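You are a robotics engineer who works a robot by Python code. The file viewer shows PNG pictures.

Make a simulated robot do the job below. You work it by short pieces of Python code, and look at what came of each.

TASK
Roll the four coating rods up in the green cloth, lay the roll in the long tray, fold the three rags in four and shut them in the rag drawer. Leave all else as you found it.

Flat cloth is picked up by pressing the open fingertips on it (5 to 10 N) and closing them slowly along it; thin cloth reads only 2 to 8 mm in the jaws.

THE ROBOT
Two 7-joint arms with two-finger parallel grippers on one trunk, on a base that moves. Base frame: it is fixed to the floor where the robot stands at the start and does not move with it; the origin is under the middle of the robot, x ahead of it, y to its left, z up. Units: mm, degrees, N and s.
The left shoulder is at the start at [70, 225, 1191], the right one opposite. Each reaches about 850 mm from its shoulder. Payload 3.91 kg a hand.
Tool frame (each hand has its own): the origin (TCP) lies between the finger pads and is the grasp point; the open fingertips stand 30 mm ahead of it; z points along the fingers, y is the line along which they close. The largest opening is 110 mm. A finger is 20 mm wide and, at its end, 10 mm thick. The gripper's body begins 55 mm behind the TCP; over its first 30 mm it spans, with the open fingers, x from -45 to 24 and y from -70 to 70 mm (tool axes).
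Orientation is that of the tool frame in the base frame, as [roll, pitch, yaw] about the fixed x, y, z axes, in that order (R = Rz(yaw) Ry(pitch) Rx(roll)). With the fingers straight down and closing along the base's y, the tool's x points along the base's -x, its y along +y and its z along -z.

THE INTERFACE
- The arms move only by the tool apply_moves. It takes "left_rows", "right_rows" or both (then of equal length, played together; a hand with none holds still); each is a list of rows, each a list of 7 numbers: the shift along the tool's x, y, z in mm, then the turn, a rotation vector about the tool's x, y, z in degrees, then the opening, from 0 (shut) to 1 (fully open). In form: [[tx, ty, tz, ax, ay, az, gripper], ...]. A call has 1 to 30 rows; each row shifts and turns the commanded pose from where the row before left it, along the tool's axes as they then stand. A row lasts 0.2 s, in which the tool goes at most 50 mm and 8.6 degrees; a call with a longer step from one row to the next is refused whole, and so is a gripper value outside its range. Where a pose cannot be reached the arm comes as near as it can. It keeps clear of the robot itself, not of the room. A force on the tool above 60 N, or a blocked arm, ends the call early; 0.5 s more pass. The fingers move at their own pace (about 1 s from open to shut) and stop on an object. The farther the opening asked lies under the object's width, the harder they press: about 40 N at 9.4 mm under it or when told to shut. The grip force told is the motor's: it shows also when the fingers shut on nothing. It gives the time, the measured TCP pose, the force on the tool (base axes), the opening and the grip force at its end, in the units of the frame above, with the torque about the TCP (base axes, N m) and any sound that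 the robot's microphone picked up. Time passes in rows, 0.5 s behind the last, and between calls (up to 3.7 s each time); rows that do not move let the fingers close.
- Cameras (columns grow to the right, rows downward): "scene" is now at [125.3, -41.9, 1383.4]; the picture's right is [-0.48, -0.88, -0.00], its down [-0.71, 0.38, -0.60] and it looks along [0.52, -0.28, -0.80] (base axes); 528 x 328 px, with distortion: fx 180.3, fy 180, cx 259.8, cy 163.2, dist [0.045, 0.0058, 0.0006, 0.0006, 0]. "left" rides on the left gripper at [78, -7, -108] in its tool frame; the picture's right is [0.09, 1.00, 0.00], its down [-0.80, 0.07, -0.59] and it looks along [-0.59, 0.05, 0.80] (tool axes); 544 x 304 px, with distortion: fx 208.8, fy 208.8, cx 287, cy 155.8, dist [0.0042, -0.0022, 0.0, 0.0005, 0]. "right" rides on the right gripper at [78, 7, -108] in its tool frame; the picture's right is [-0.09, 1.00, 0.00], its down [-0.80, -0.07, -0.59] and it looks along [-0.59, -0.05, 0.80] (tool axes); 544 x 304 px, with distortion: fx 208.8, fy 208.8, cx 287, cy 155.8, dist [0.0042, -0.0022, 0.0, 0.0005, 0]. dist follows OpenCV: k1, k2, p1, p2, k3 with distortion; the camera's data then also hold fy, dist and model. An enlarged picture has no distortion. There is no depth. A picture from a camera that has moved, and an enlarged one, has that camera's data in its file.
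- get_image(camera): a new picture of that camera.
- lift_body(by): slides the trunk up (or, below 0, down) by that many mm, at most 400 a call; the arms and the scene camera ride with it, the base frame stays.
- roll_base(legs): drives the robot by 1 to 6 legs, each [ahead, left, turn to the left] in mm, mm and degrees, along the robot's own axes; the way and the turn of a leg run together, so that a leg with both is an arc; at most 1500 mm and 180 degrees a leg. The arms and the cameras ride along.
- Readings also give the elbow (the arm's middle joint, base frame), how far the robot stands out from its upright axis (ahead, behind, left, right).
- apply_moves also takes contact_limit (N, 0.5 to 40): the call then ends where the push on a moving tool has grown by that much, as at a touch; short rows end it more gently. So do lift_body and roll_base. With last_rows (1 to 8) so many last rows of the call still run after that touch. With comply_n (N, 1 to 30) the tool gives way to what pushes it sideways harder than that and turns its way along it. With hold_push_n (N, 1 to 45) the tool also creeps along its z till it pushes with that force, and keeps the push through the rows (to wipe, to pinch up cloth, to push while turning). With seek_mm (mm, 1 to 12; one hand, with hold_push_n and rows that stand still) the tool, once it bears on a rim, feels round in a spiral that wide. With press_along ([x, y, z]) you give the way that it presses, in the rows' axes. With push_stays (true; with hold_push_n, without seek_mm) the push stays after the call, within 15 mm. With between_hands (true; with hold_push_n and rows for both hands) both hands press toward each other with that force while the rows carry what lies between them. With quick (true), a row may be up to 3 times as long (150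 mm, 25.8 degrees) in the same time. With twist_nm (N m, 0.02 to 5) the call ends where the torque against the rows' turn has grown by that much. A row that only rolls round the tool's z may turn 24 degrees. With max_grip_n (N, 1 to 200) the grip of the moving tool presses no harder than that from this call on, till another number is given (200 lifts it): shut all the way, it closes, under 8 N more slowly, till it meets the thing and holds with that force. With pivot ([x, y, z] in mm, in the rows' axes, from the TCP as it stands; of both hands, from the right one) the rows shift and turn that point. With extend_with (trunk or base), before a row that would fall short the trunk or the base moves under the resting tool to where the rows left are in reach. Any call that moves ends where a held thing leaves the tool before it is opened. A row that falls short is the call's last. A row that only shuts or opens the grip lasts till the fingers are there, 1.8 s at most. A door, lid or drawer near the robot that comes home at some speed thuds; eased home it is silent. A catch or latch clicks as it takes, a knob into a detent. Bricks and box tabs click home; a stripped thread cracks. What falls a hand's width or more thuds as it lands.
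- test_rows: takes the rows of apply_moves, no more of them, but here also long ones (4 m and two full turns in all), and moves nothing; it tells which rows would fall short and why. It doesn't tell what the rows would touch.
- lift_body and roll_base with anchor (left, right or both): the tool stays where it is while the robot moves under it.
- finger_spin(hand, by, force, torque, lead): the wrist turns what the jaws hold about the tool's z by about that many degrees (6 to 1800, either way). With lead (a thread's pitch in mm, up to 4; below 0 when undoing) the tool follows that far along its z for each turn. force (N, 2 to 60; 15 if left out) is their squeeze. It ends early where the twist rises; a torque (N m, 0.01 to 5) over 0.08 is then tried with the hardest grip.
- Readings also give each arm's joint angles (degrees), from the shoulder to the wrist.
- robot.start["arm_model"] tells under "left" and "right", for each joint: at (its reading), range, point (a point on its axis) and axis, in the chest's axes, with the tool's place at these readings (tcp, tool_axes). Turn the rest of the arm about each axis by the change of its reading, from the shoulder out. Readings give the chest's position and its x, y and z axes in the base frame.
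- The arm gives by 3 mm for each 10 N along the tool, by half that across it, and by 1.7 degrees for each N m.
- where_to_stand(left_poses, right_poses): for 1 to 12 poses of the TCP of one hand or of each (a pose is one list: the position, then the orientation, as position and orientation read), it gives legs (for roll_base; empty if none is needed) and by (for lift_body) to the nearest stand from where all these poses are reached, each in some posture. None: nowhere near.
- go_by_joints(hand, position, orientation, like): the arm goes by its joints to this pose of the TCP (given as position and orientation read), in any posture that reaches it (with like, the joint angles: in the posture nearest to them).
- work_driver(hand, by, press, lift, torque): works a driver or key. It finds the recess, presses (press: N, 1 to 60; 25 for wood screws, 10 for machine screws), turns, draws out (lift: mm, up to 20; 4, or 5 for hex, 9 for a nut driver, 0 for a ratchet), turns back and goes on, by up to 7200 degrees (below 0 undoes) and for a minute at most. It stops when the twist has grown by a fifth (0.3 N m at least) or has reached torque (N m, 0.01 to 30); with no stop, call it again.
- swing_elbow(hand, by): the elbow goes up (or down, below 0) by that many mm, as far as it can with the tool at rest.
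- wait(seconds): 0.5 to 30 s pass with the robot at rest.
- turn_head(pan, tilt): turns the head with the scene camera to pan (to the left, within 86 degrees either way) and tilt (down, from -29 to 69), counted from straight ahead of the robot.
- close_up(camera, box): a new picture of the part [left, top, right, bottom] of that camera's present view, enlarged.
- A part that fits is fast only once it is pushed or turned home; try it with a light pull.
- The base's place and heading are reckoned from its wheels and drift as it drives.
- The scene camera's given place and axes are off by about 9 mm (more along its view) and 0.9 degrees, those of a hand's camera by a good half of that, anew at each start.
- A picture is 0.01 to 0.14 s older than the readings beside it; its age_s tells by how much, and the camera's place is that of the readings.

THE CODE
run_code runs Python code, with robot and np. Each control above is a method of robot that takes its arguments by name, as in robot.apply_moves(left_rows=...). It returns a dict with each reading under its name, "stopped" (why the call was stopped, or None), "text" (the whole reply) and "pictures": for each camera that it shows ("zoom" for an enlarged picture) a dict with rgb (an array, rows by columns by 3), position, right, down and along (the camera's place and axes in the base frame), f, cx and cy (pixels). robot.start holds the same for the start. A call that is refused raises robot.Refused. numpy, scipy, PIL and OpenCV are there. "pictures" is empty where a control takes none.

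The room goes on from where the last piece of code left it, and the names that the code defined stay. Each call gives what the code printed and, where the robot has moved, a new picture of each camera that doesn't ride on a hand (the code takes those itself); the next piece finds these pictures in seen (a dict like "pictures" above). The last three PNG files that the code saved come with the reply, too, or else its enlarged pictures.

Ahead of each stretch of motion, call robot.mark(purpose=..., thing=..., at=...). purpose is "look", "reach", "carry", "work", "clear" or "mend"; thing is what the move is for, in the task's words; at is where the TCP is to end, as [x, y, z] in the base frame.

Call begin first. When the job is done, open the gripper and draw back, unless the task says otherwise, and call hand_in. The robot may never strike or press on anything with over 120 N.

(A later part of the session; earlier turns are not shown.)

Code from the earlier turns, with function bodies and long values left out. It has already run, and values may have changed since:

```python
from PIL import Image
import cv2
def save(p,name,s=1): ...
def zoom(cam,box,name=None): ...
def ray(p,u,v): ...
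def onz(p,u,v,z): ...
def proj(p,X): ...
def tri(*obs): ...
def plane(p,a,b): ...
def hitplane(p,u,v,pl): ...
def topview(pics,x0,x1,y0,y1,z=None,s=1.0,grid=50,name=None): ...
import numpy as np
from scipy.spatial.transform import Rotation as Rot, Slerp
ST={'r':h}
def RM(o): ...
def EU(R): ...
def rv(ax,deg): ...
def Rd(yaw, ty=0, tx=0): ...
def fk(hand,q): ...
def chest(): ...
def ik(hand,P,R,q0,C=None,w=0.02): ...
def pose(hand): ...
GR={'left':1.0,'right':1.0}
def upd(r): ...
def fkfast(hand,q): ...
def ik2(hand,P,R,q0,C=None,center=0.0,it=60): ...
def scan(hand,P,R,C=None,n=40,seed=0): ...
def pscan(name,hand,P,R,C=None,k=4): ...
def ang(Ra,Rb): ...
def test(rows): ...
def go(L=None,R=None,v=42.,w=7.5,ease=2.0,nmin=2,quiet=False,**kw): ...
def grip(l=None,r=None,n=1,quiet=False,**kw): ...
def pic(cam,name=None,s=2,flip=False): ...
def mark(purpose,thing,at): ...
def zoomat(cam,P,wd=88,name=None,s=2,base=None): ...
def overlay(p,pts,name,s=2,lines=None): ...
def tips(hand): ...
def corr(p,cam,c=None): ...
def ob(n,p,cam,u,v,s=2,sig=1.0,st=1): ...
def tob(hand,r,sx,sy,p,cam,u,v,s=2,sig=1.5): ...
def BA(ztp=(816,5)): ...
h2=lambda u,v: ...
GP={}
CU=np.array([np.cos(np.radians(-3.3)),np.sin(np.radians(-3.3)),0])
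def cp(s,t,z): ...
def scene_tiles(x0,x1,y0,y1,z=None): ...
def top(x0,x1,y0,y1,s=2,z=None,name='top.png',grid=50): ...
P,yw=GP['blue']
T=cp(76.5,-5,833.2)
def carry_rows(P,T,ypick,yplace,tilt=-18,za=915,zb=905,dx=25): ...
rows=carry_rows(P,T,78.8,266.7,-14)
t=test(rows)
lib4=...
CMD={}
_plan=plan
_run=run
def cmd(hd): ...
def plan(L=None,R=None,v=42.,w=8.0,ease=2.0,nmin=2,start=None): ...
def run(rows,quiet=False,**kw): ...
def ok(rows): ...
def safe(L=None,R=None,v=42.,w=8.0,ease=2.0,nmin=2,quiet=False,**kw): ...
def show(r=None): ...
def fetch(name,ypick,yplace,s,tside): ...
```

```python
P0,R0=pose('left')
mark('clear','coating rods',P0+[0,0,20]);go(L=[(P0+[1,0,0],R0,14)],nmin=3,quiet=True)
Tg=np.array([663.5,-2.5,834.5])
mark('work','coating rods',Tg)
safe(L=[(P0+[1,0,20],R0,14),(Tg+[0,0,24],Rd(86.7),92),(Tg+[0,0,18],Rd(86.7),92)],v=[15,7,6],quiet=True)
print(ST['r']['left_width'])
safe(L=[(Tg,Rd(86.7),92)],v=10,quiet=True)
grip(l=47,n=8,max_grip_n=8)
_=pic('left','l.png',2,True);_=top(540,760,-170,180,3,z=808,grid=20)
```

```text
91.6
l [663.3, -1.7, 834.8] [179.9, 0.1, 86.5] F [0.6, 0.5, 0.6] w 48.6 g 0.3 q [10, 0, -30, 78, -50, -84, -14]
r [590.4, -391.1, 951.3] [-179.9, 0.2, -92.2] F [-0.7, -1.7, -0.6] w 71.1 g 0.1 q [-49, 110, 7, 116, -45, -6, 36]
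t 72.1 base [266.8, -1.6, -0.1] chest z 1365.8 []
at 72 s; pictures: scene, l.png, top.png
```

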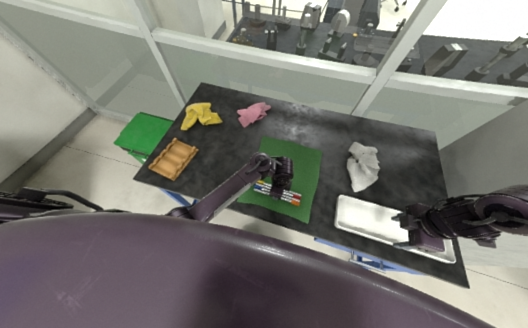

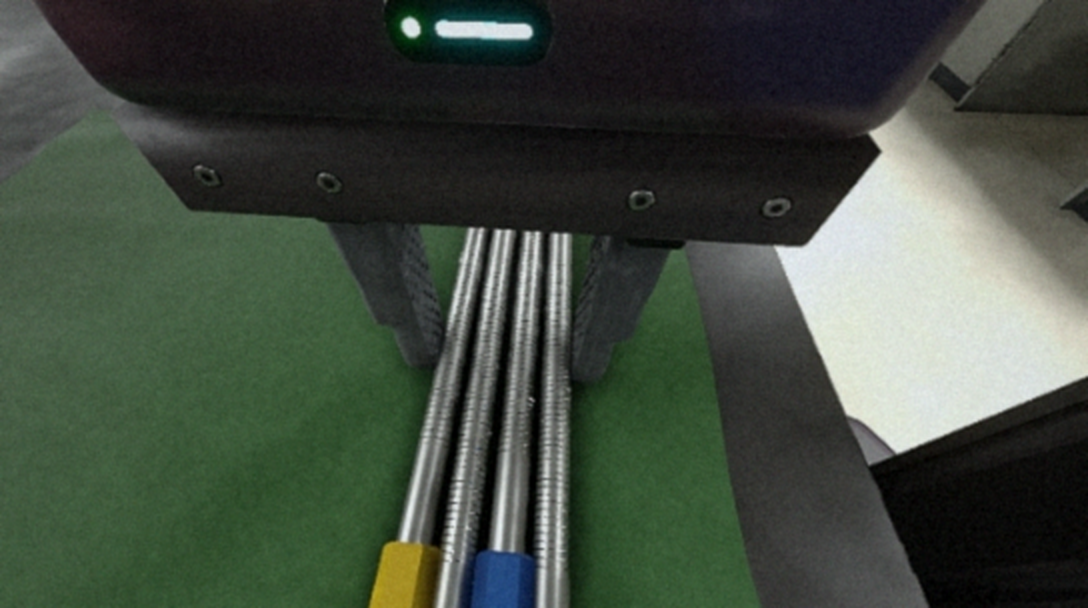

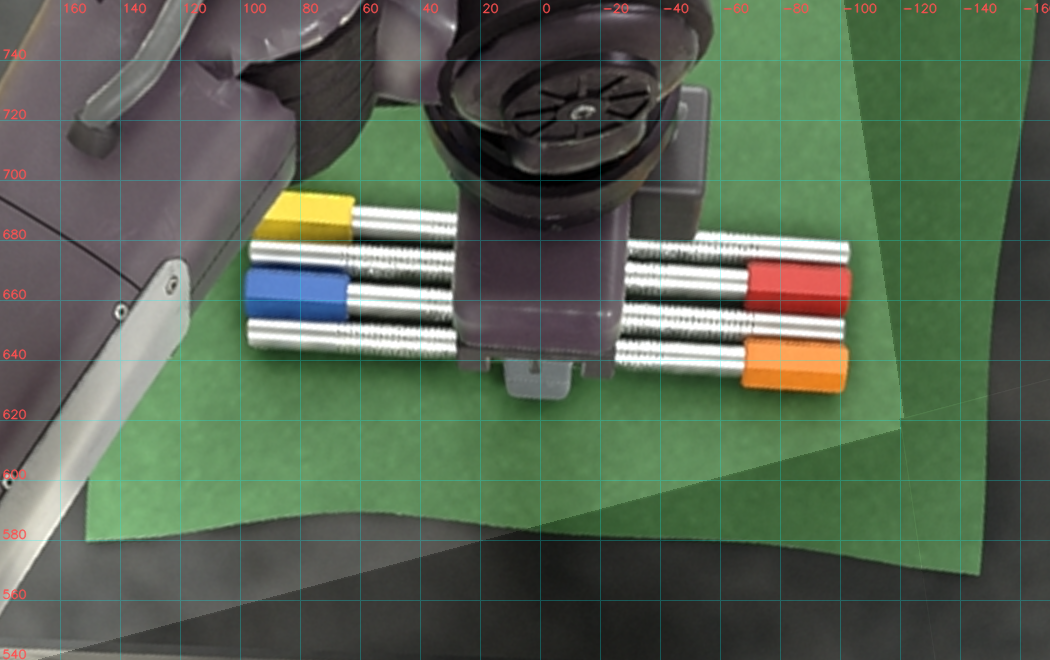

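```python
P0,R0=pose('left')
EL=np.array([587.5+21,80,836]);ER=np.array([578+21,-80,836])
mark('clear','coating rods',P0+[0,0,30]);grip(l=56,quiet=True,max_grip_n=200)
Lw=[(P0+[0,0,28],R0,56),(P0+[-25,45,42],Rd(86.7),40),(EL+[0,0,30],Rd(86.7),29),(EL,Rd(86.7),29)]
Rw=[([592,-350,940],Rd(-93),60),([596,-200,900],Rd(-93),40),(ER+[0,0,30],Rd(-93.3),29),(ER,Rd(-93.3),29)]
mark('reach','green cloth',EL)
safe(Lw,Rw,v=[22,42,38,14])
_=pic('left','l.png',2,True);_=pic('right','r.png',2,True)
```

```text
NOT OK right hand would fall short: row 6, 7, 8, 9, 10, 11, 12, 13, 14 (row 6: joint 1, 2 at its end (1 is at the shoulder); short by 34.0 mm and 0.0 degrees; another posture of the arm reaches the last pose; with extend_with the robot looks for a place from which the rows are in reach)
Traceback (most recent call last):
  File "code32", line 8, in <module>
    safe(Lw,Rw,v=[22,42,38,14])
    ~~~~^^^^^^^^^^^^^^^^^^^^^^^
AssertionError
at 73 s; pictures: scene
```

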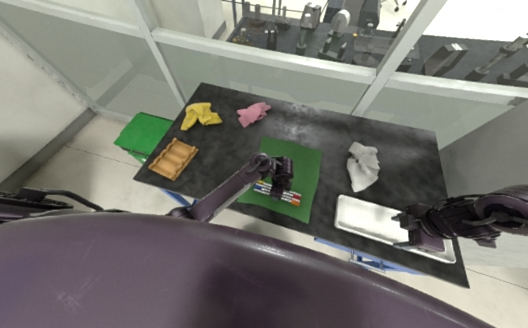

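```python
Pg=[598,-170,925]
o=scan('right',Pg,Rd(-93))
for q,el,m in o[::3]: print(np.round(q).astype(int).tolist(),np.round(el),round(m))
def jpath(hand,q1,n=9):
    q0=np.array(ST['r'][hand+'_joint angles']);c,A=chest()
    for s in np.linspace(0,1,n):
        p,r,pts,_=fkfast(hand,q0+(np.array(q1)-q0)*s);print(round(s,2),np.round(A@p+c),np.round((A@r)[:,2],2),np.round(A@pts[3]+c))
qg=ik2('right',Pg,Rd(-93),[-5,12,-25,100,-15,-98,-70])[0];print(qg);jpath('right',qg)
qg2=ik2('right',Pg,Rd(-93),[50,45,-80,100,-75,-30,45])[0];print(qg2);jpath('right',qg2)
```

```text
[-20, 7, -14, 120, 8, -99, -79] [ 250. -256. 1078.] 16
[-20, -7, 1, 118, -36, -101, -54] [ 252. -191. 1079.] 14
[-14, -21, 15, 115, -72, -107, -36] [ 285. -125. 1087.] 2
[-12, -23, 17, 114, -76, -108, -34] [ 292. -115. 1090.] 0
[44, 47, -72, 113, -84, -35, 62] [ 487. -434. 1212.] 0
[44, 47, -73, 113, -84, -35, 62] [ 487. -434. 1213.] 0
[51, 48, -81, 113, -80, -32, 63] [ 501. -438. 1232.] 4
[-20.6   1.9  -8.7 119.7  -8.1 -99.1 -70.3]
0.0 [ 588. -389.  953.] [ 0.  0. -1.] [ 423. -509. 1420.]
0.12 [ 606. -392.  939.] [ 0.2  0.  -1. ] [ 371. -525. 1376.]
0.25 [ 619. -391.  928.] [ 0.3 -0.1 -0.9] [ 323. -525. 1326.]
0.38 [ 626. -385.  918.] [ 0.4 -0.1 -0.9] [ 283. -508. 1271.]
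0.5 [ 626. -370.  909.] [ 0.4 -0.2 -0.9] [ 253. -475. 1216.]
0.62 [ 620. -342.  901.] [ 0.4 -0.2 -0.9] [ 235. -428. 1165.]
0.75 [ 612. -299.  897.] [ 0.3 -0.2 -0.9] [ 228. -370. 1123.]
0.88 [ 604. -240.  903.] [ 0.1 -0.2 -1. ] [ 232. -304. 1093.]
1.0 [ 598. -170.  925.] [-0. -0. -1.] [ 246. -234. 1078.]
[ 48.9  48.  -78.9 113.2 -80.8 -32.4  62.7]
0.0 [ 588. -389.  953.] [ 0.  0. -1.] [ 423. -509. 1420.]
0.12 [ 568. -417.  950.] [ 0. -0. -1.] [ 385. -521. 1404.]
0.25 [ 550. -416.  937.] [-0. -0. -1.] [ 357. -526. 1374.]
0.38 [ 539. -390.  920.] [-0.  0. -1.] [ 345. -526. 1337.]
0.5 [ 539. -347.  905.] [-0.1  0.1 -1. ] [ 349. -519. 1297.]
0.62 [ 547. -295.  898.] [-0.1  0.1 -1. ] [ 369. -506. 1261.]
0.75 [ 560. -244.  900.] [-0.1  0.1 -1. ] [ 404. -488. 1235.]
0.88 [ 577. -200.  910.] [-0.1  0.1 -1. ] [ 449. -465. 1223.]
1.0 [ 598. -170.  925.] [-0. -0. -1.] [ 497. -437. 1227.]
at 73 s; pictures: none, as the robot has not moved
```

```python
mark('reach','green cloth',ER)
upd(robot.go_by_joints(hand='right',position=[598,-170,928],orientation=[180,0,-93],like=[-20,7,-14,120,8,-99,-79]));CMD.pop('right',None);show()
P0,R0=pose('left')
Lw=[(P0+[0,0,28],R0,56),(P0+[-25,45,42],Rd(86.7),40),(EL+[0,0,28],Rd(86.7),29),(EL,Rd(86.7),29)]
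Rw=[([598,-150,912],Rd(-93),60),([598,-110,885],Rd(-93),40),(ER+[0,0,28],Rd(-93.3),29),(ER,Rd(-93.3),29)]
mark('reach','green cloth',EL)
safe(Lw,Rw,v=[22,35,30,14])
_=pic('left','l.png',2,True);_=pic('right','r.png',2,True)
```

```text
l [663.5, -1.6, 834.6] [-180.0, 0.1, 86.5] F [-0.2, 0.7, 1.3] w 55.7 g 0.1 q [10, 0, -30, 77, -50, -83, -14]
r [598.0, -169.9, 928.8] [-180.0, 0.0, -93.2] F [2.8, -0.5, -0.8] w 71.1 g 0.1 q [-20, 7, -15, 120, 9, -100, -79]
t 77.0 base [266.8, -1.6, -0.1] chest z 1366.4 []
l [608.9, 79.7, 835.9] [-179.9, -0.1, 86.6] F [0.4, 1.9, 1.0] w 29.1 g 0.1 q [-5, 7, -20, 94, -57, -85, -15]
r [598.4, -79.7, 835.3] [179.9, 0.0, -92.8] F [1.7, -0.3, -0.5] w 29.1 g 0.0 q [-12, 7, -30, 100, 9, -86, -66]
t 79.8 base [266.8, -1.6, -0.1] chest z 1366.4 []
at 80 s; pictures: scene, l.png, r.png
```

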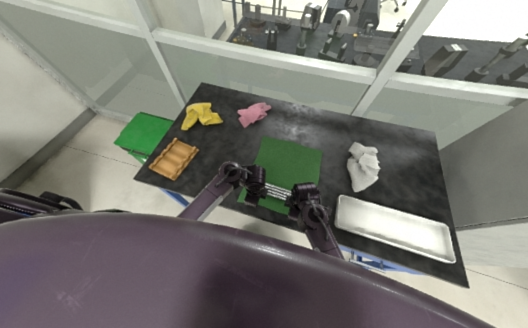

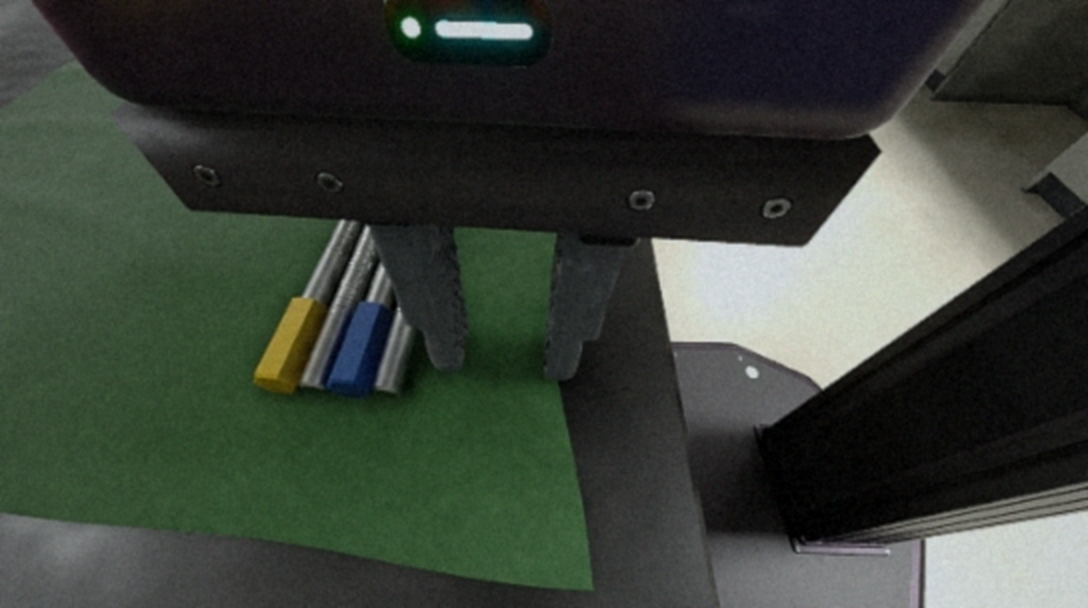

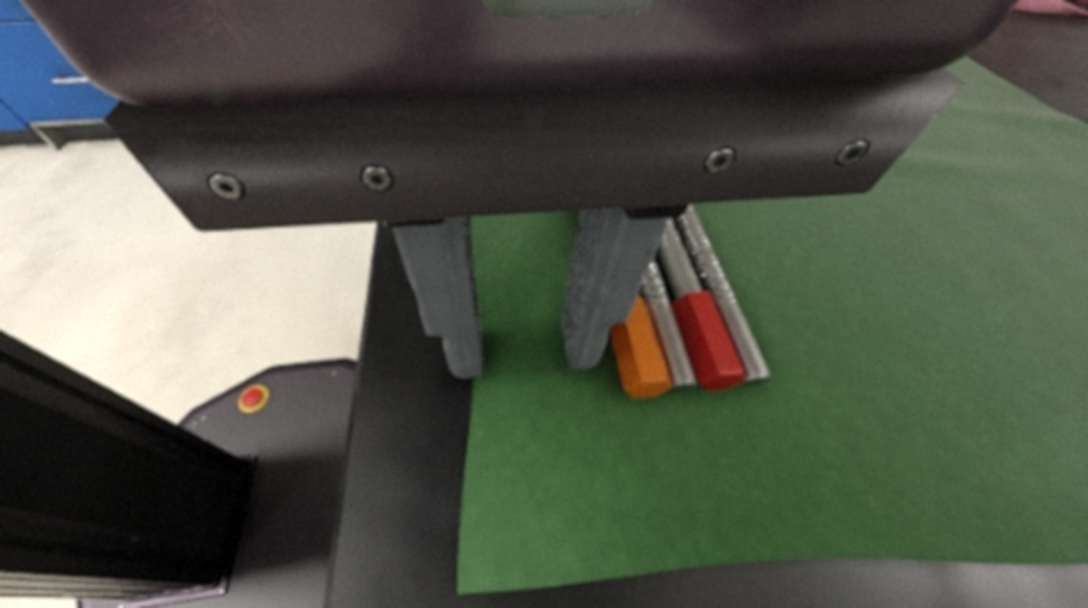

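```python
def pinch(sh,pre=None,force=7,npre=6,ncl=12,**kw):
    # sh: {hand: base-frame shift while closing}; pre: {hand: shift while settling}
    rows={}
    for hd,d in sh.items():
        P,R=pose(hd);g0=GR[hd];dl=R.T@np.array(d,float)/ncl
        pl=R.T@np.array((pre or {}).get(hd,[0,0,0]),float)/2
        rr=[[*map(float,pl),0,0,0,g0]]*2+[[0,0,0,0,0,0,g0]]*(npre-2)
        rr+=[[*map(float,dl),0,0,0,float(g0*(1-(i+1)/ncl))] for i in range(ncl)]+[[0,0,0,0,0,0,0.]]*3
        rows[hd+'_rows']=rr
    return run(rows,hold_push_n=force,**kw)
mark('work','green cloth',EL+[10,0,-5])
pinch({'left':[8,0,0],'right':[8,0,0]},{'left':[2.5,0,-2],'right':[2.5,0,-2]},max_grip_n=200)
a=zoomat('left',pose('left')[0]+[0,0,-25],220,'l.png');b=zoomat('right',pose('right')[0]+[0,0,-25],220,'r.png')
```

```text
l [619.6, 78.9, 831.1] [179.8, 0.3, 86.7] F [0.2, -0.5, 8.2] w 1.7 g 40.3 q [-3, 7, -21, 92, -56, -83, -16]
r [609.7, -79.6, 831.1] [-179.7, 0.0, -93.2] F [-2.0, 0.0, 7.2] w 1.9 g 39.5 q [-11, 6, -29, 98, 9, -85, -66]
t 93.2 base [266.8, -1.6, -0.1] chest z 1366.5 []
at 93 s; pictures: scene, l.png, r.png
```

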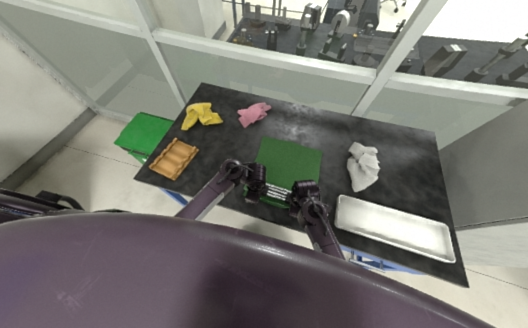

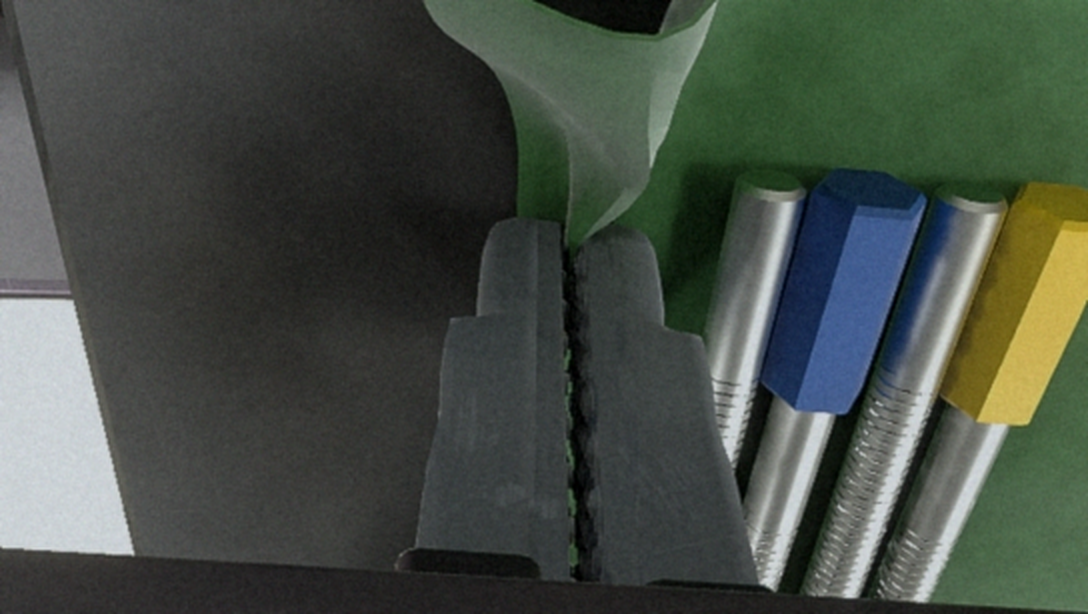

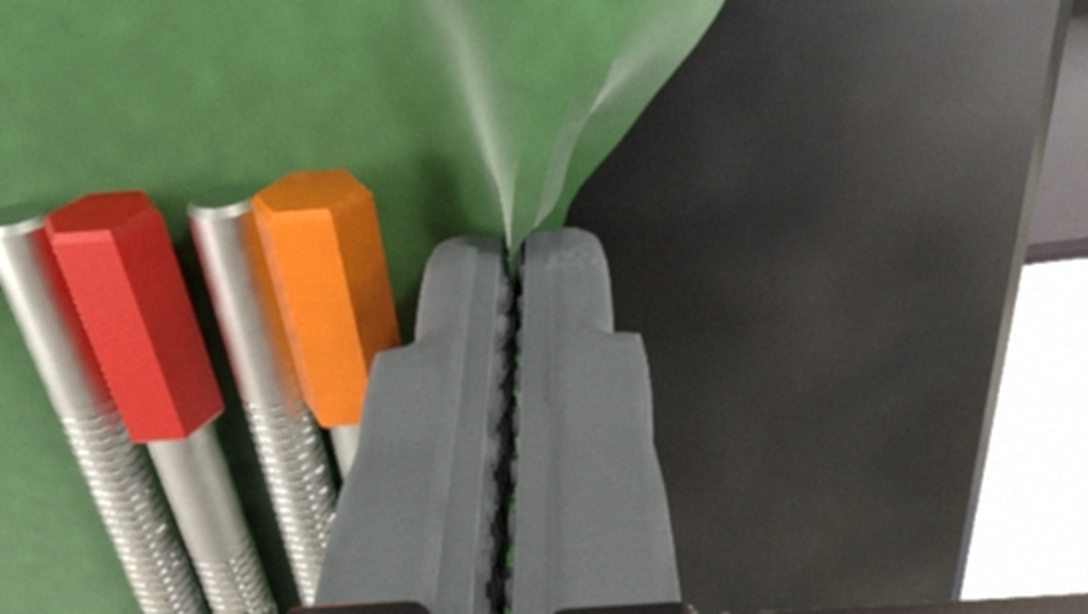

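```python
def tipw(tip,R,g=None): return (np.array(tip,float)-R[:,2]*30,R,g)
PL,_=pose('left');PR,_=pose('right')
tl=np.array([PL[0],PL[1],800.]);tr=np.array([PR[0],PR[1],800.])
pts=[(2,15,0),(10,24,2),(32,26,8),(62,25,14)]
Lw=[tipw(tl+CU*a+[0,0,b],Rd(86.7,c),0) for a,b,c in pts];Rw=[tipw(tr+CU*a+[0,0,b],Rd(-93.3,c),0) for a,b,c in pts]
mark('work','green cloth',Lw[-1][0])
safe(Lw,Rw,v=9,w=3)
_=pic('left','l.png',2,True);_=pic('right','r.png',2,True);_=top(560,780,-170,180,3,z=810,grid=20)
```

```text
l [688.3, 75.0, 851.6] [-165.9, 0.6, 86.9] F [-1.1, 0.0, 1.6] w 1.7 g 40.1 q [8, -9, -8, 76, -30, -101, -53]
r [678.9, -83.6, 851.0] [165.7, -0.7, -93.1] F [-2.4, 3.0, -2.4] w 1.7 g 39.4 q [6, -6, -18, 80, 4, -101, -73]
t 96.8 base [266.8, -1.6, -0.1] chest z 1366.5 []
at 97 s; pictures: scene, l.png, r.png, top.png
```

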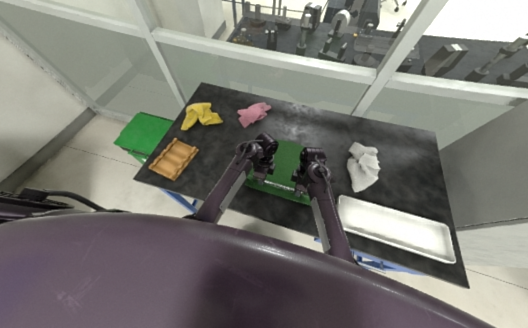

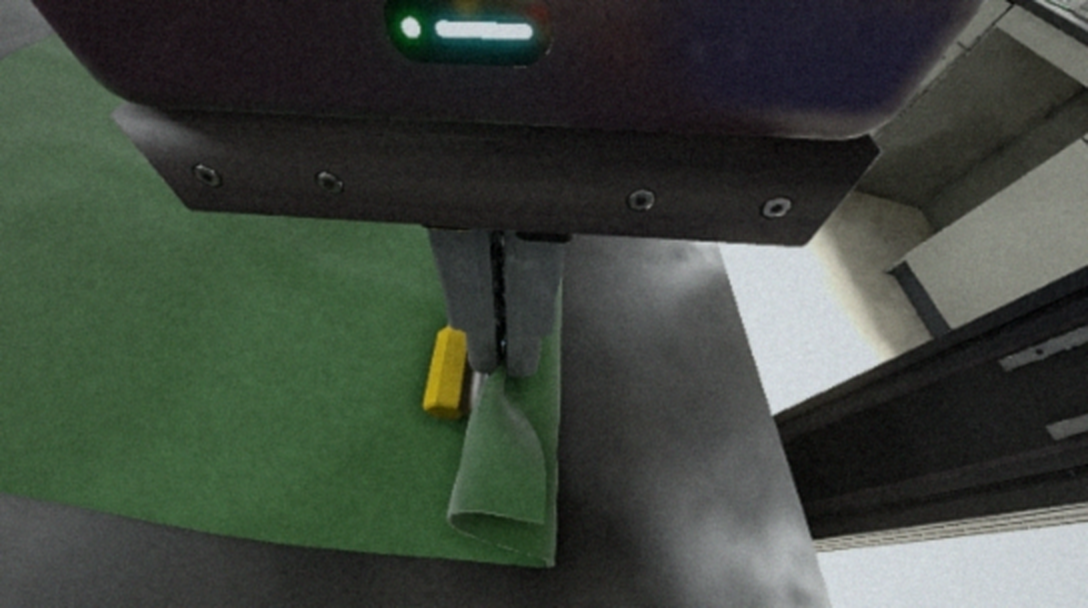

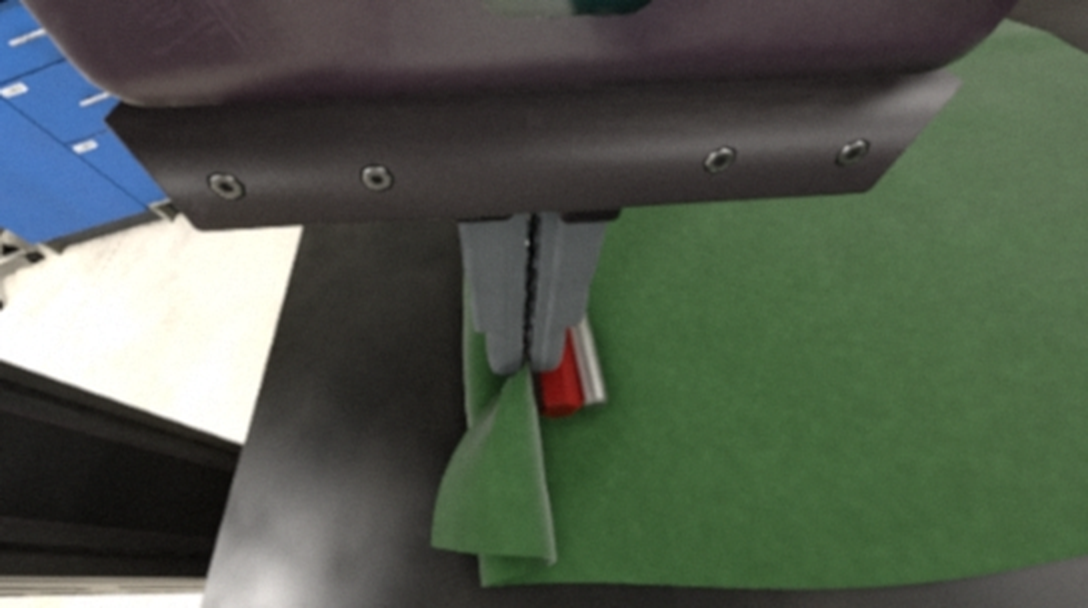

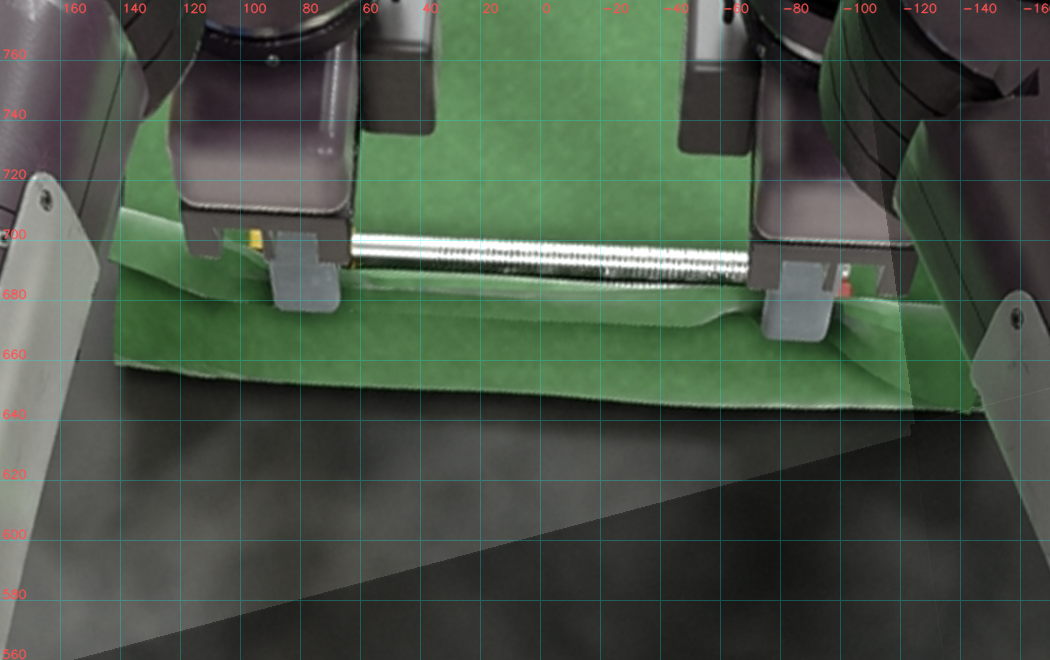

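```python
Lw=[tipw(tl+CU*90+[0,0,22],Rd(86.7,14),0)];Rw=[tipw(tr+CU*91+[0,0,22],Rd(-93.3,14),0)]
mark('work','green cloth',Lw[-1][0])
safe(Lw,Rw,v=9,w=3,quiet=True)
_=pic('left','l0.png',2,True)
mark('clear','green cloth',Lw[-1][0]+[40,0,50])
grip(l=22,r=22,n=2,quiet=True)
Lw=[tipw(tl+CU*105+[0,0,40],Rd(86.7,10),26),tipw(tl+CU*150+[0,0,70],Rd(86.7,0),29)];Rw=[tipw(tr+CU*105+[0,0,40],Rd(-93.3,10),26),tipw(tr+CU*150+[0,0,70],Rd(-93.3,0),29)]
safe(Lw,Rw,v=[12,25],w=5)
_=pic('left','l.png',2,True);_=top(600,1000,-190,180,2.5,z=808,grid=20)
```

```text
l [770.0, 70.4, 898.9] [-179.8, -0.1, 86.8] F [-0.8, 0.4, 1.1] w 28.9 g 0.0 q [15, -6, -14, 78, -20, -95, -58]
r [759.7, -88.5, 898.6] [179.9, 0.0, -93.2] F [1.1, 0.2, -0.8] w 27.7 g 0.1 q [12, -4, -19, 82, 3, -95, -71]
t 101.6 base [266.8, -1.6, -0.1] chest z 1366.3 []
at 102 s; pictures: scene, l0.png, l.png, top.png
```

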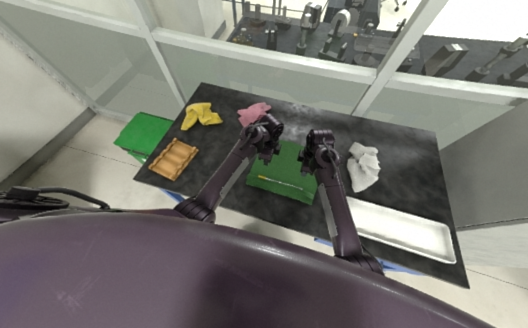

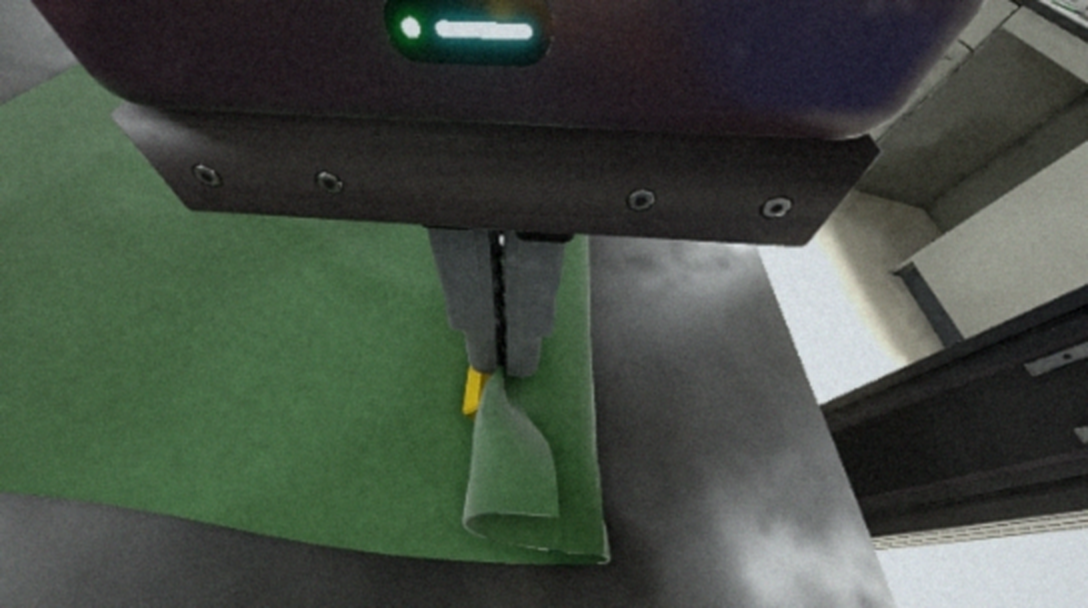

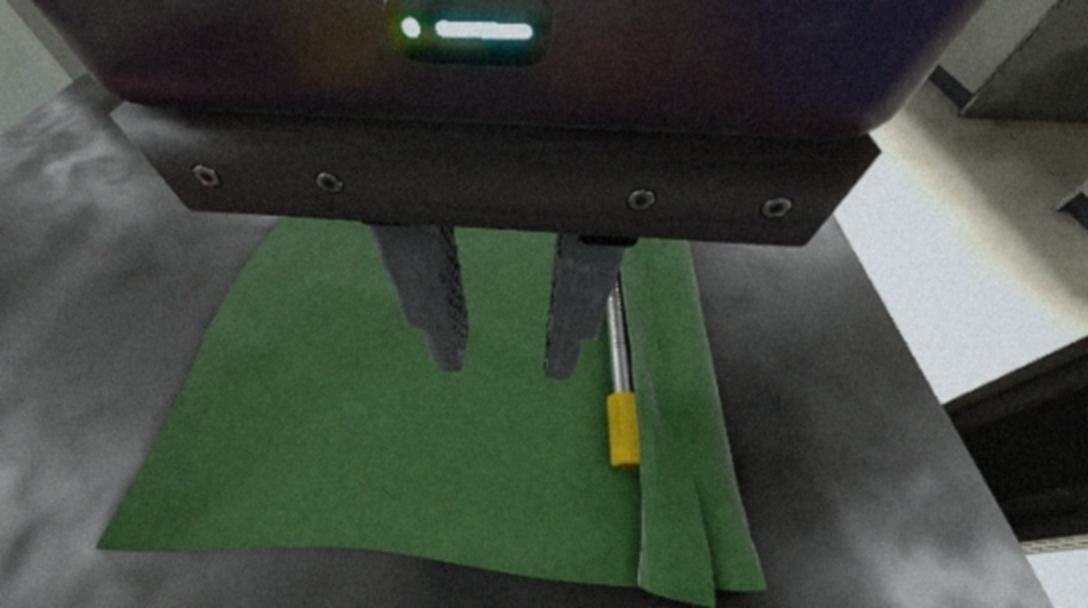

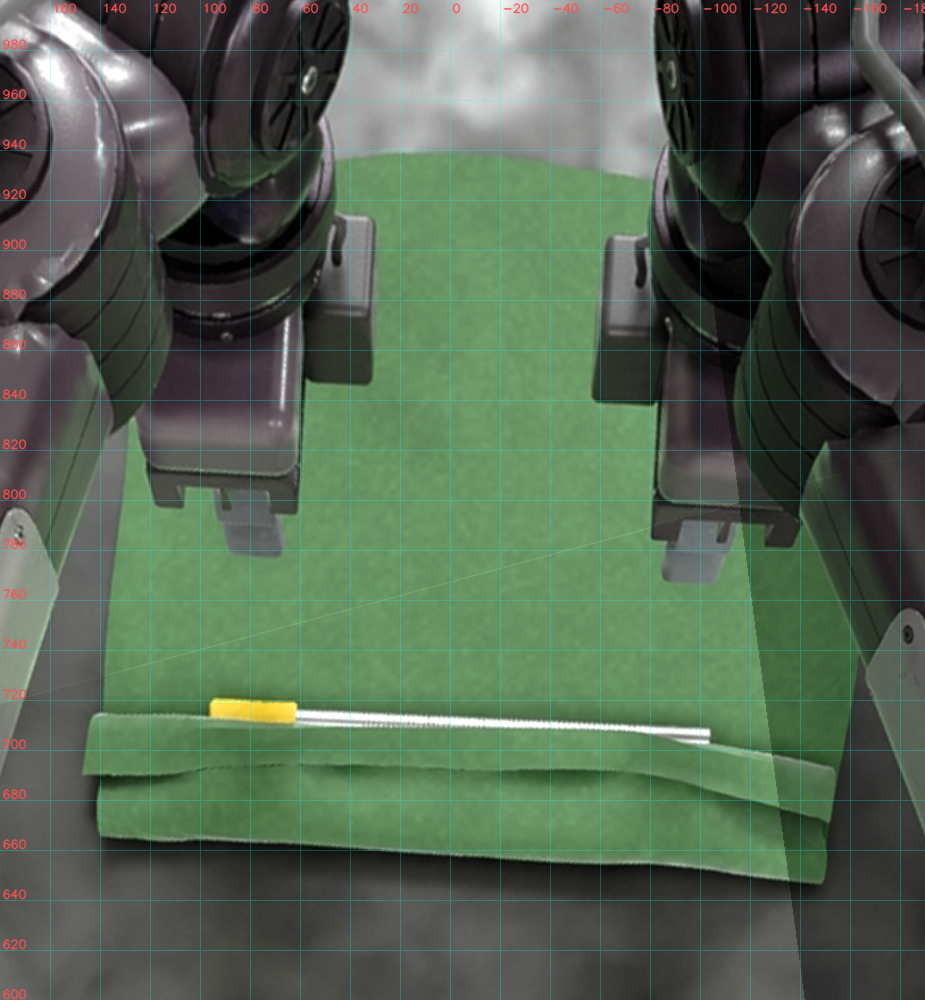

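```python
for C in ([340,0,1366],[360,0,1366]):
    print('==',C)
    pscan('far','left',[921,70,831],Rd(86.7),C,3)
    pscan('near0','left',[535,85,845],Rd(86.7),C,5)
    pscan('near15','left',[542,85,845],Rd(86.7,15),C,5)
_=top(860,1000,-190,180,3,z=801,grid=20)
pl_=corr(pic('left'),'left');pr_=corr(pic('right'),'right')
a=topview([pl_],860,1000,-190,180,801,3,20);b=topview([pr_],860,1000,-190,180,801,3,20);Image.fromarray(np.vstack([a,b])).save('h.png')
```

```text
== [340, 0, 1366]
far 37
     [36, -10, -14, 37, 2, -74, -78] [595, 168, 1138] 13
     [64, -15, 131, 11, 48, 36, 158] [664, 163, 1225] 8
     [72, -20, 147, 30, 32, 37, 137] [672, 132, 1262] 0
near0 22
     [-10, 28, -43, 112, -69, -77, 24] [374, 355, 1096] 15
     [-26, 15, -49, 113, 63, -78, -106] [289, 291, 1097] 21
     [-18, 27, -38, 114, -52, -79, 3] [338, 350, 1100] 30
     [-26, 25, -45, 117, 17, -81, -60] [296, 341, 1110] 27
     [43, 33, -102, 112, -66, -50, 70] [585, 373, 1172] 18
near15 20
     [-11, 16, -55, 104, 76, -103, -114] [365, 295, 1076] 8
     [-27, -10, -6, 105, -71, -102, -19] [292, 173, 1093] 13
     [-26, -15, -1, 103, -82, -105, -13] [301, 149, 1096] 2
     [31, 31, -79, 102, -84, -39, 62] [547, 364, 1138] 0
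     [47, 30, -100, 105, -73, -29, 68] [603, 362, 1181] 11
== [360, 0, 1366]
far 23
     [29, -9, -15, 46, 3, -77, -79] [590, 173, 1119] 14
     [42, -1, -30, 34, -47, -65, -25] [639, 210, 1154] 22
     [64, -7, -107, 19, -61, 3, 28] [690, 171, 1231] 16
near0 22
     [-9, 32, -49, 114, -65, -76, 26] [400, 373, 1104] 19
     [-13, 31, -46, 115, -59, -77, 17] [383, 370, 1105] 25
     [-17, 31, -44, 116, -48, -78, 5] [363, 369, 1108] 28
     [-21, 31, -43, 117, -35, -79, -8] [347, 369, 1113] 27
     [42, 33, -104, 114, -66, -52, 71] [601, 373, 1168] 18
near15 20
     [-13, 17, -57, 106, 78, -102, -113] [373, 300, 1079] 6
     [-31, -2, -13, 109, -54, -97, -28] [289, 212, 1099] 18
     [-32, 2, -17, 111, -39, -96, -37] [284, 229, 1101] 19
     [28, 32, -79, 105, -84, -41, 64] [557, 367, 1133] 0
     [46, 31, -101, 107, -72, -31, 70] [617, 364, 1177] 12
at 102 s; pictures: top.png, h.png
```

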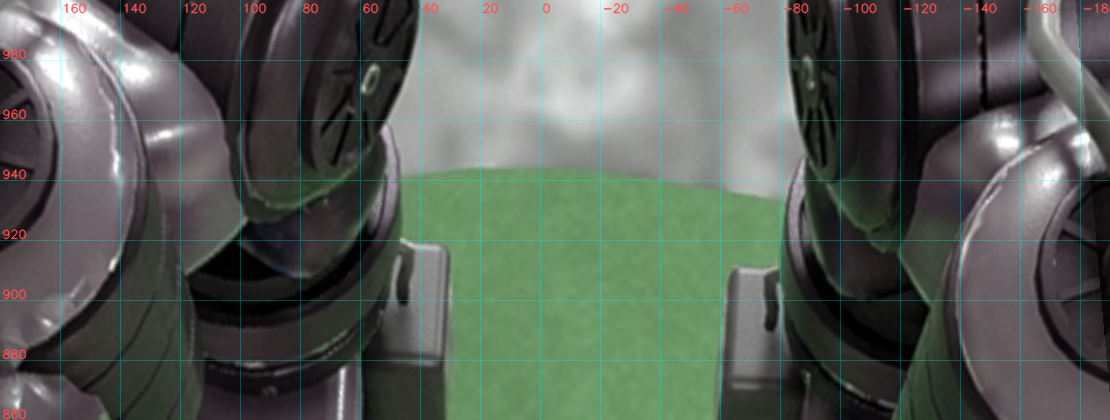

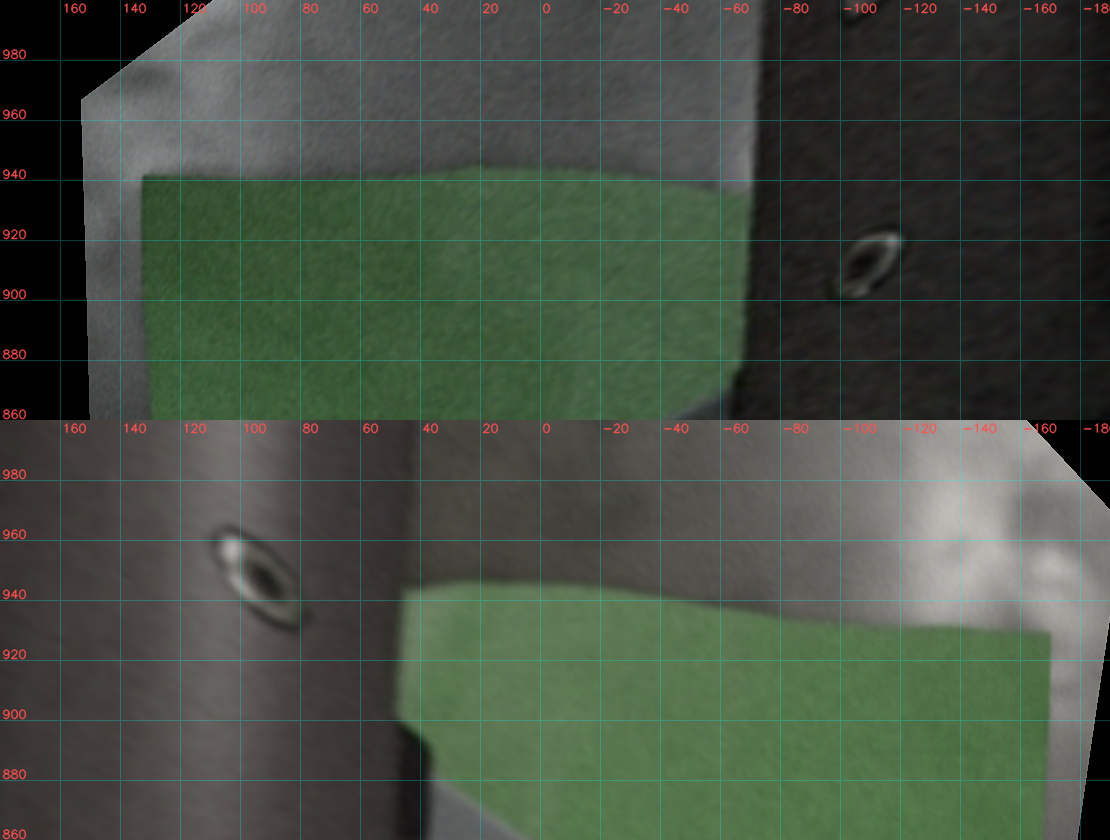

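```python
EL=np.array([941-21.5,63,837]);ER=np.array([932-21.5,-101,837])
mark('reach','green cloth',EL)
upd(robot.roll_base(legs=[[78,0,0]]));CMD.clear();show()
safe([(EL+[-5,0,22],Rd(86.7),29),(EL,Rd(86.7),29)],[(ER+[-5,0,22],Rd(-93.3),29),(ER,Rd(-93.3),29)],v=[32,12])
def handtop(x0,x1,y0,y1,z=801,s=3,name='h.png',cams=('left','right'),marks=True):
    ims=[]
    for c in cams:
        p=corr(pic(c),c);im=topview([p],x0,x1,y0,y1,z,s,20)
        if marks:
            for t in tips(c): cv2.circle(im,(int((y1-t[1])*s),int((x1-t[0])*s)),2,(255,0,0),-1)
        ims.append(im)
    Image.fromarray(np.vstack(ims)).save(name)
handtop(870,980,-190,180)
```

```text
l [849.0, 68.3, 899.5] [-180.0, -0.1, 86.6] F [0.8, 1.0, 1.2] w 28.9 g 0.1 q [15, -6, -14, 78, -20, -94, -57]
r [838.7, -89.9, 898.4] [179.9, 0.0, -93.3] F [-1.0, 0.4, -1.5] w 27.7 g 0.0 q [12, -4, -19, 82, 3, -95, -71]
t 103.3 base [342.9, -2.7, -0.1] chest z 1366.3 []
l [919.4, 62.5, 837.0] [-180.0, -0.1, 86.6] F [-0.7, 1.4, 0.9] w 28.9 g 0.1 q [33, -7, -17, 44, -16, -77, -60]
r [910.6, -101.1, 837.5] [179.9, 0.0, -93.4] F [0.7, 2.1, 0.5] w 27.7 g 0.1 q [28, -7, -13, 52, 1, -80, -73]
t 105.2 base [342.7, -2.7, -0.1] chest z 1366.3 []
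at 105 s; pictures: scene, h.png
```

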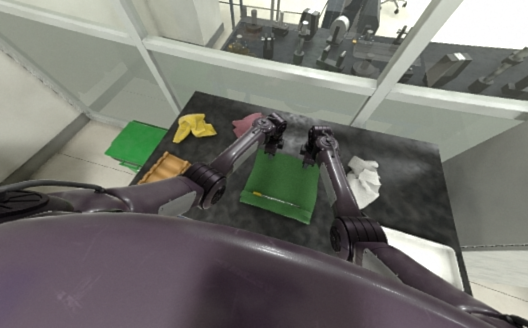

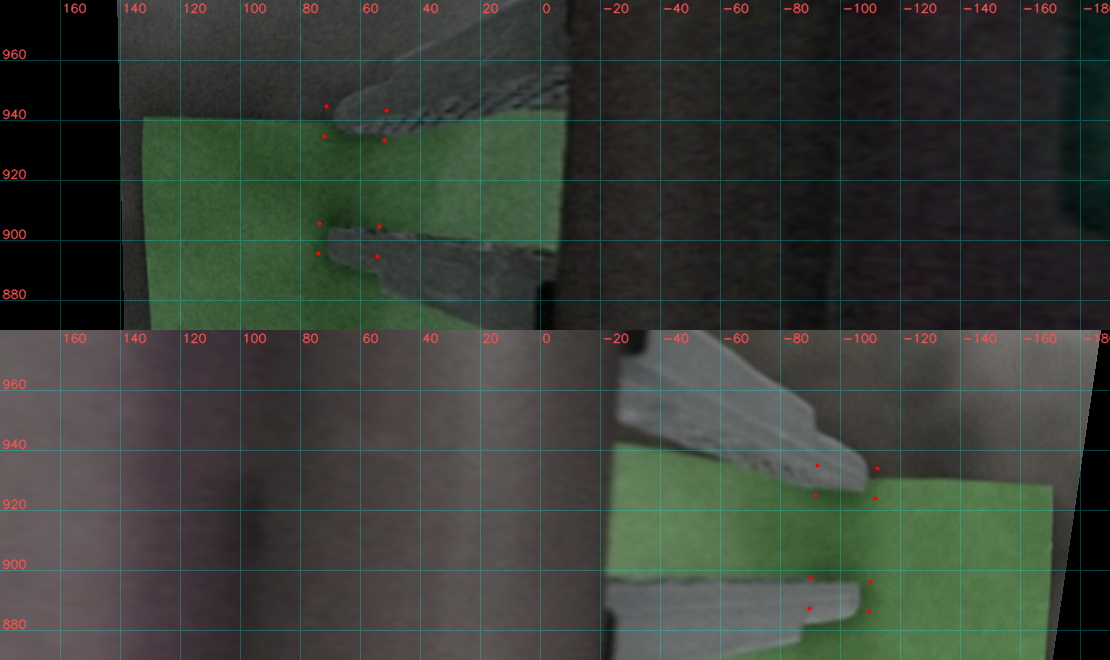

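```python
mark('work','green cloth',EL+[-10,0,-6])
pinch({'left':[-9,0,0],'right':[-9,0,0]},{'left':[-1,0,-4],'right':[-1,0,-4]},npre=4,ncl=8)
r_=ST['r'];assert r_['left_width']>1 and r_['right_width']>1
AL=np.array([711,74.5,800.]);AR=np.array([703,-89.5,800.])
pts=[(190,22,-3),(125,88,-12),(20,122,-14),(-80,122,-12),(-135,98,-6),(-160,55,0),(-169,14,0)]
Lw=[tipw(AL+CU*a+[0,0,b],Rd(86.7,c),0) for a,b,c in pts];Rw=[tipw(AR+CU*a+[0,0,b],Rd(-93.3,c),0) for a,b,c in pts]
rows=plan(Lw,Rw,v=[14,28,30,30,25,18,14],w=4);print(len(rows['left_rows']),ok(rows))
```

```text
l [911.2, 62.4, 831.2] [179.5, 0.2, 86.7] F [0.7, 2.0, 9.3] w 1.7 g 17.7 q [32, -6, -17, 46, -16, -76, -59]
r [902.4, -100.3, 831.1] [-179.7, 0.1, -93.1] F [1.7, 0.5, 5.9] w 5.7 g 25.8 q [26, -7, -13, 53, 0, -79, -73]
t 108.3 base [342.8, -2.7, -0.1] chest z 1366.4 []
23 True
at 108 s; pictures: scene
```

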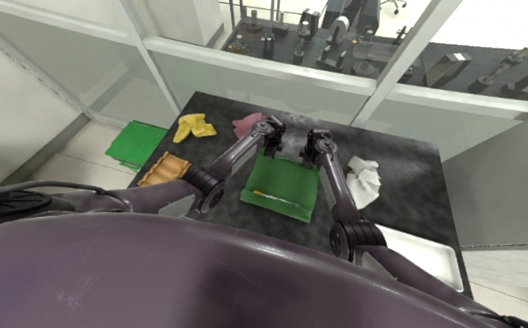

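```python
grip(l=0,r=0,n=2)
a=zoomat('left',pose('left')[0]+[0,0,-25],260,'l.png',1);b=zoomat('right',pose('right')[0]+[0,0,-25],260,'r.png',1)
```

```text
l [911.1, 62.4, 831.2] [179.5, 0.1, 86.7] F [1.0, 1.5, 8.8] w 1.7 g 18.0 q [32, -6, -17, 45, -16, -76, -59]
r [902.3, -100.2, 831.1] [-179.7, 0.1, -93.1] F [1.4, 0.4, 6.3] w 5.7 g 25.7 q [26, -7, -13, 53, 0, -79, -73]
t 108.8 base [342.7, -2.7, -0.1] chest z 1366.4 []
at 109 s; pictures: scene, l.png, r.png
```

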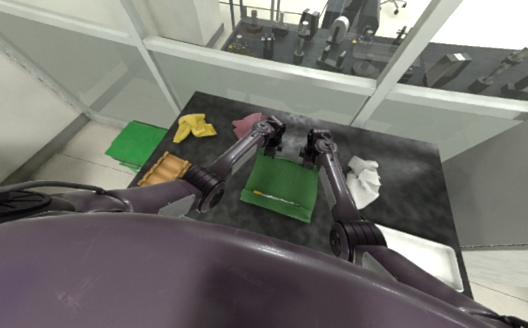

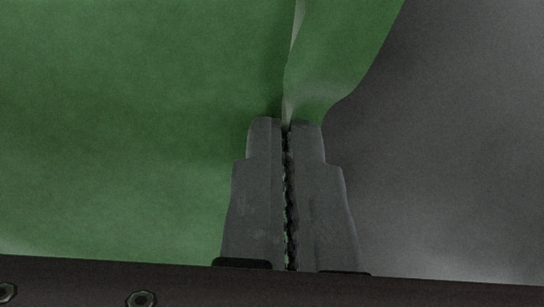

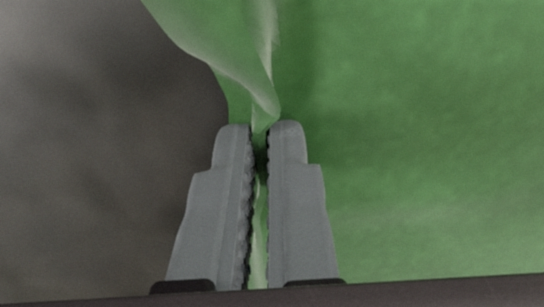

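```python
rows=plan(Lw,Rw,v=[14,28,30,30,25,18,14],w=4)
mark('work','green cloth',Lw[-1][0])
run(rows)
_=pic('left','l.png',2,True);_=pic('right','r.png',2,True);_=top(540,800,-190,180,2.5,z=810,grid=20)
```

```text
l [539.6, 84.4, 844.0] [-179.6, -0.3, 86.8] F [1.2, 1.2, 1.5] w 1.7 g 17.2 q [-26, 26, -39, 117, -16, -81, -32]
r [531.8, -78.6, 841.4] [179.8, -0.1, -93.6] F [0.3, -1.5, -0.2] w 5.7 g 25.5 q [-25, 26, -47, 116, 12, -80, -46]
t 113.8 base [342.7, -2.7, -0.1] chest z 1366.4 []
at 114 s; pictures: scene, l.png, r.png, top.png
```

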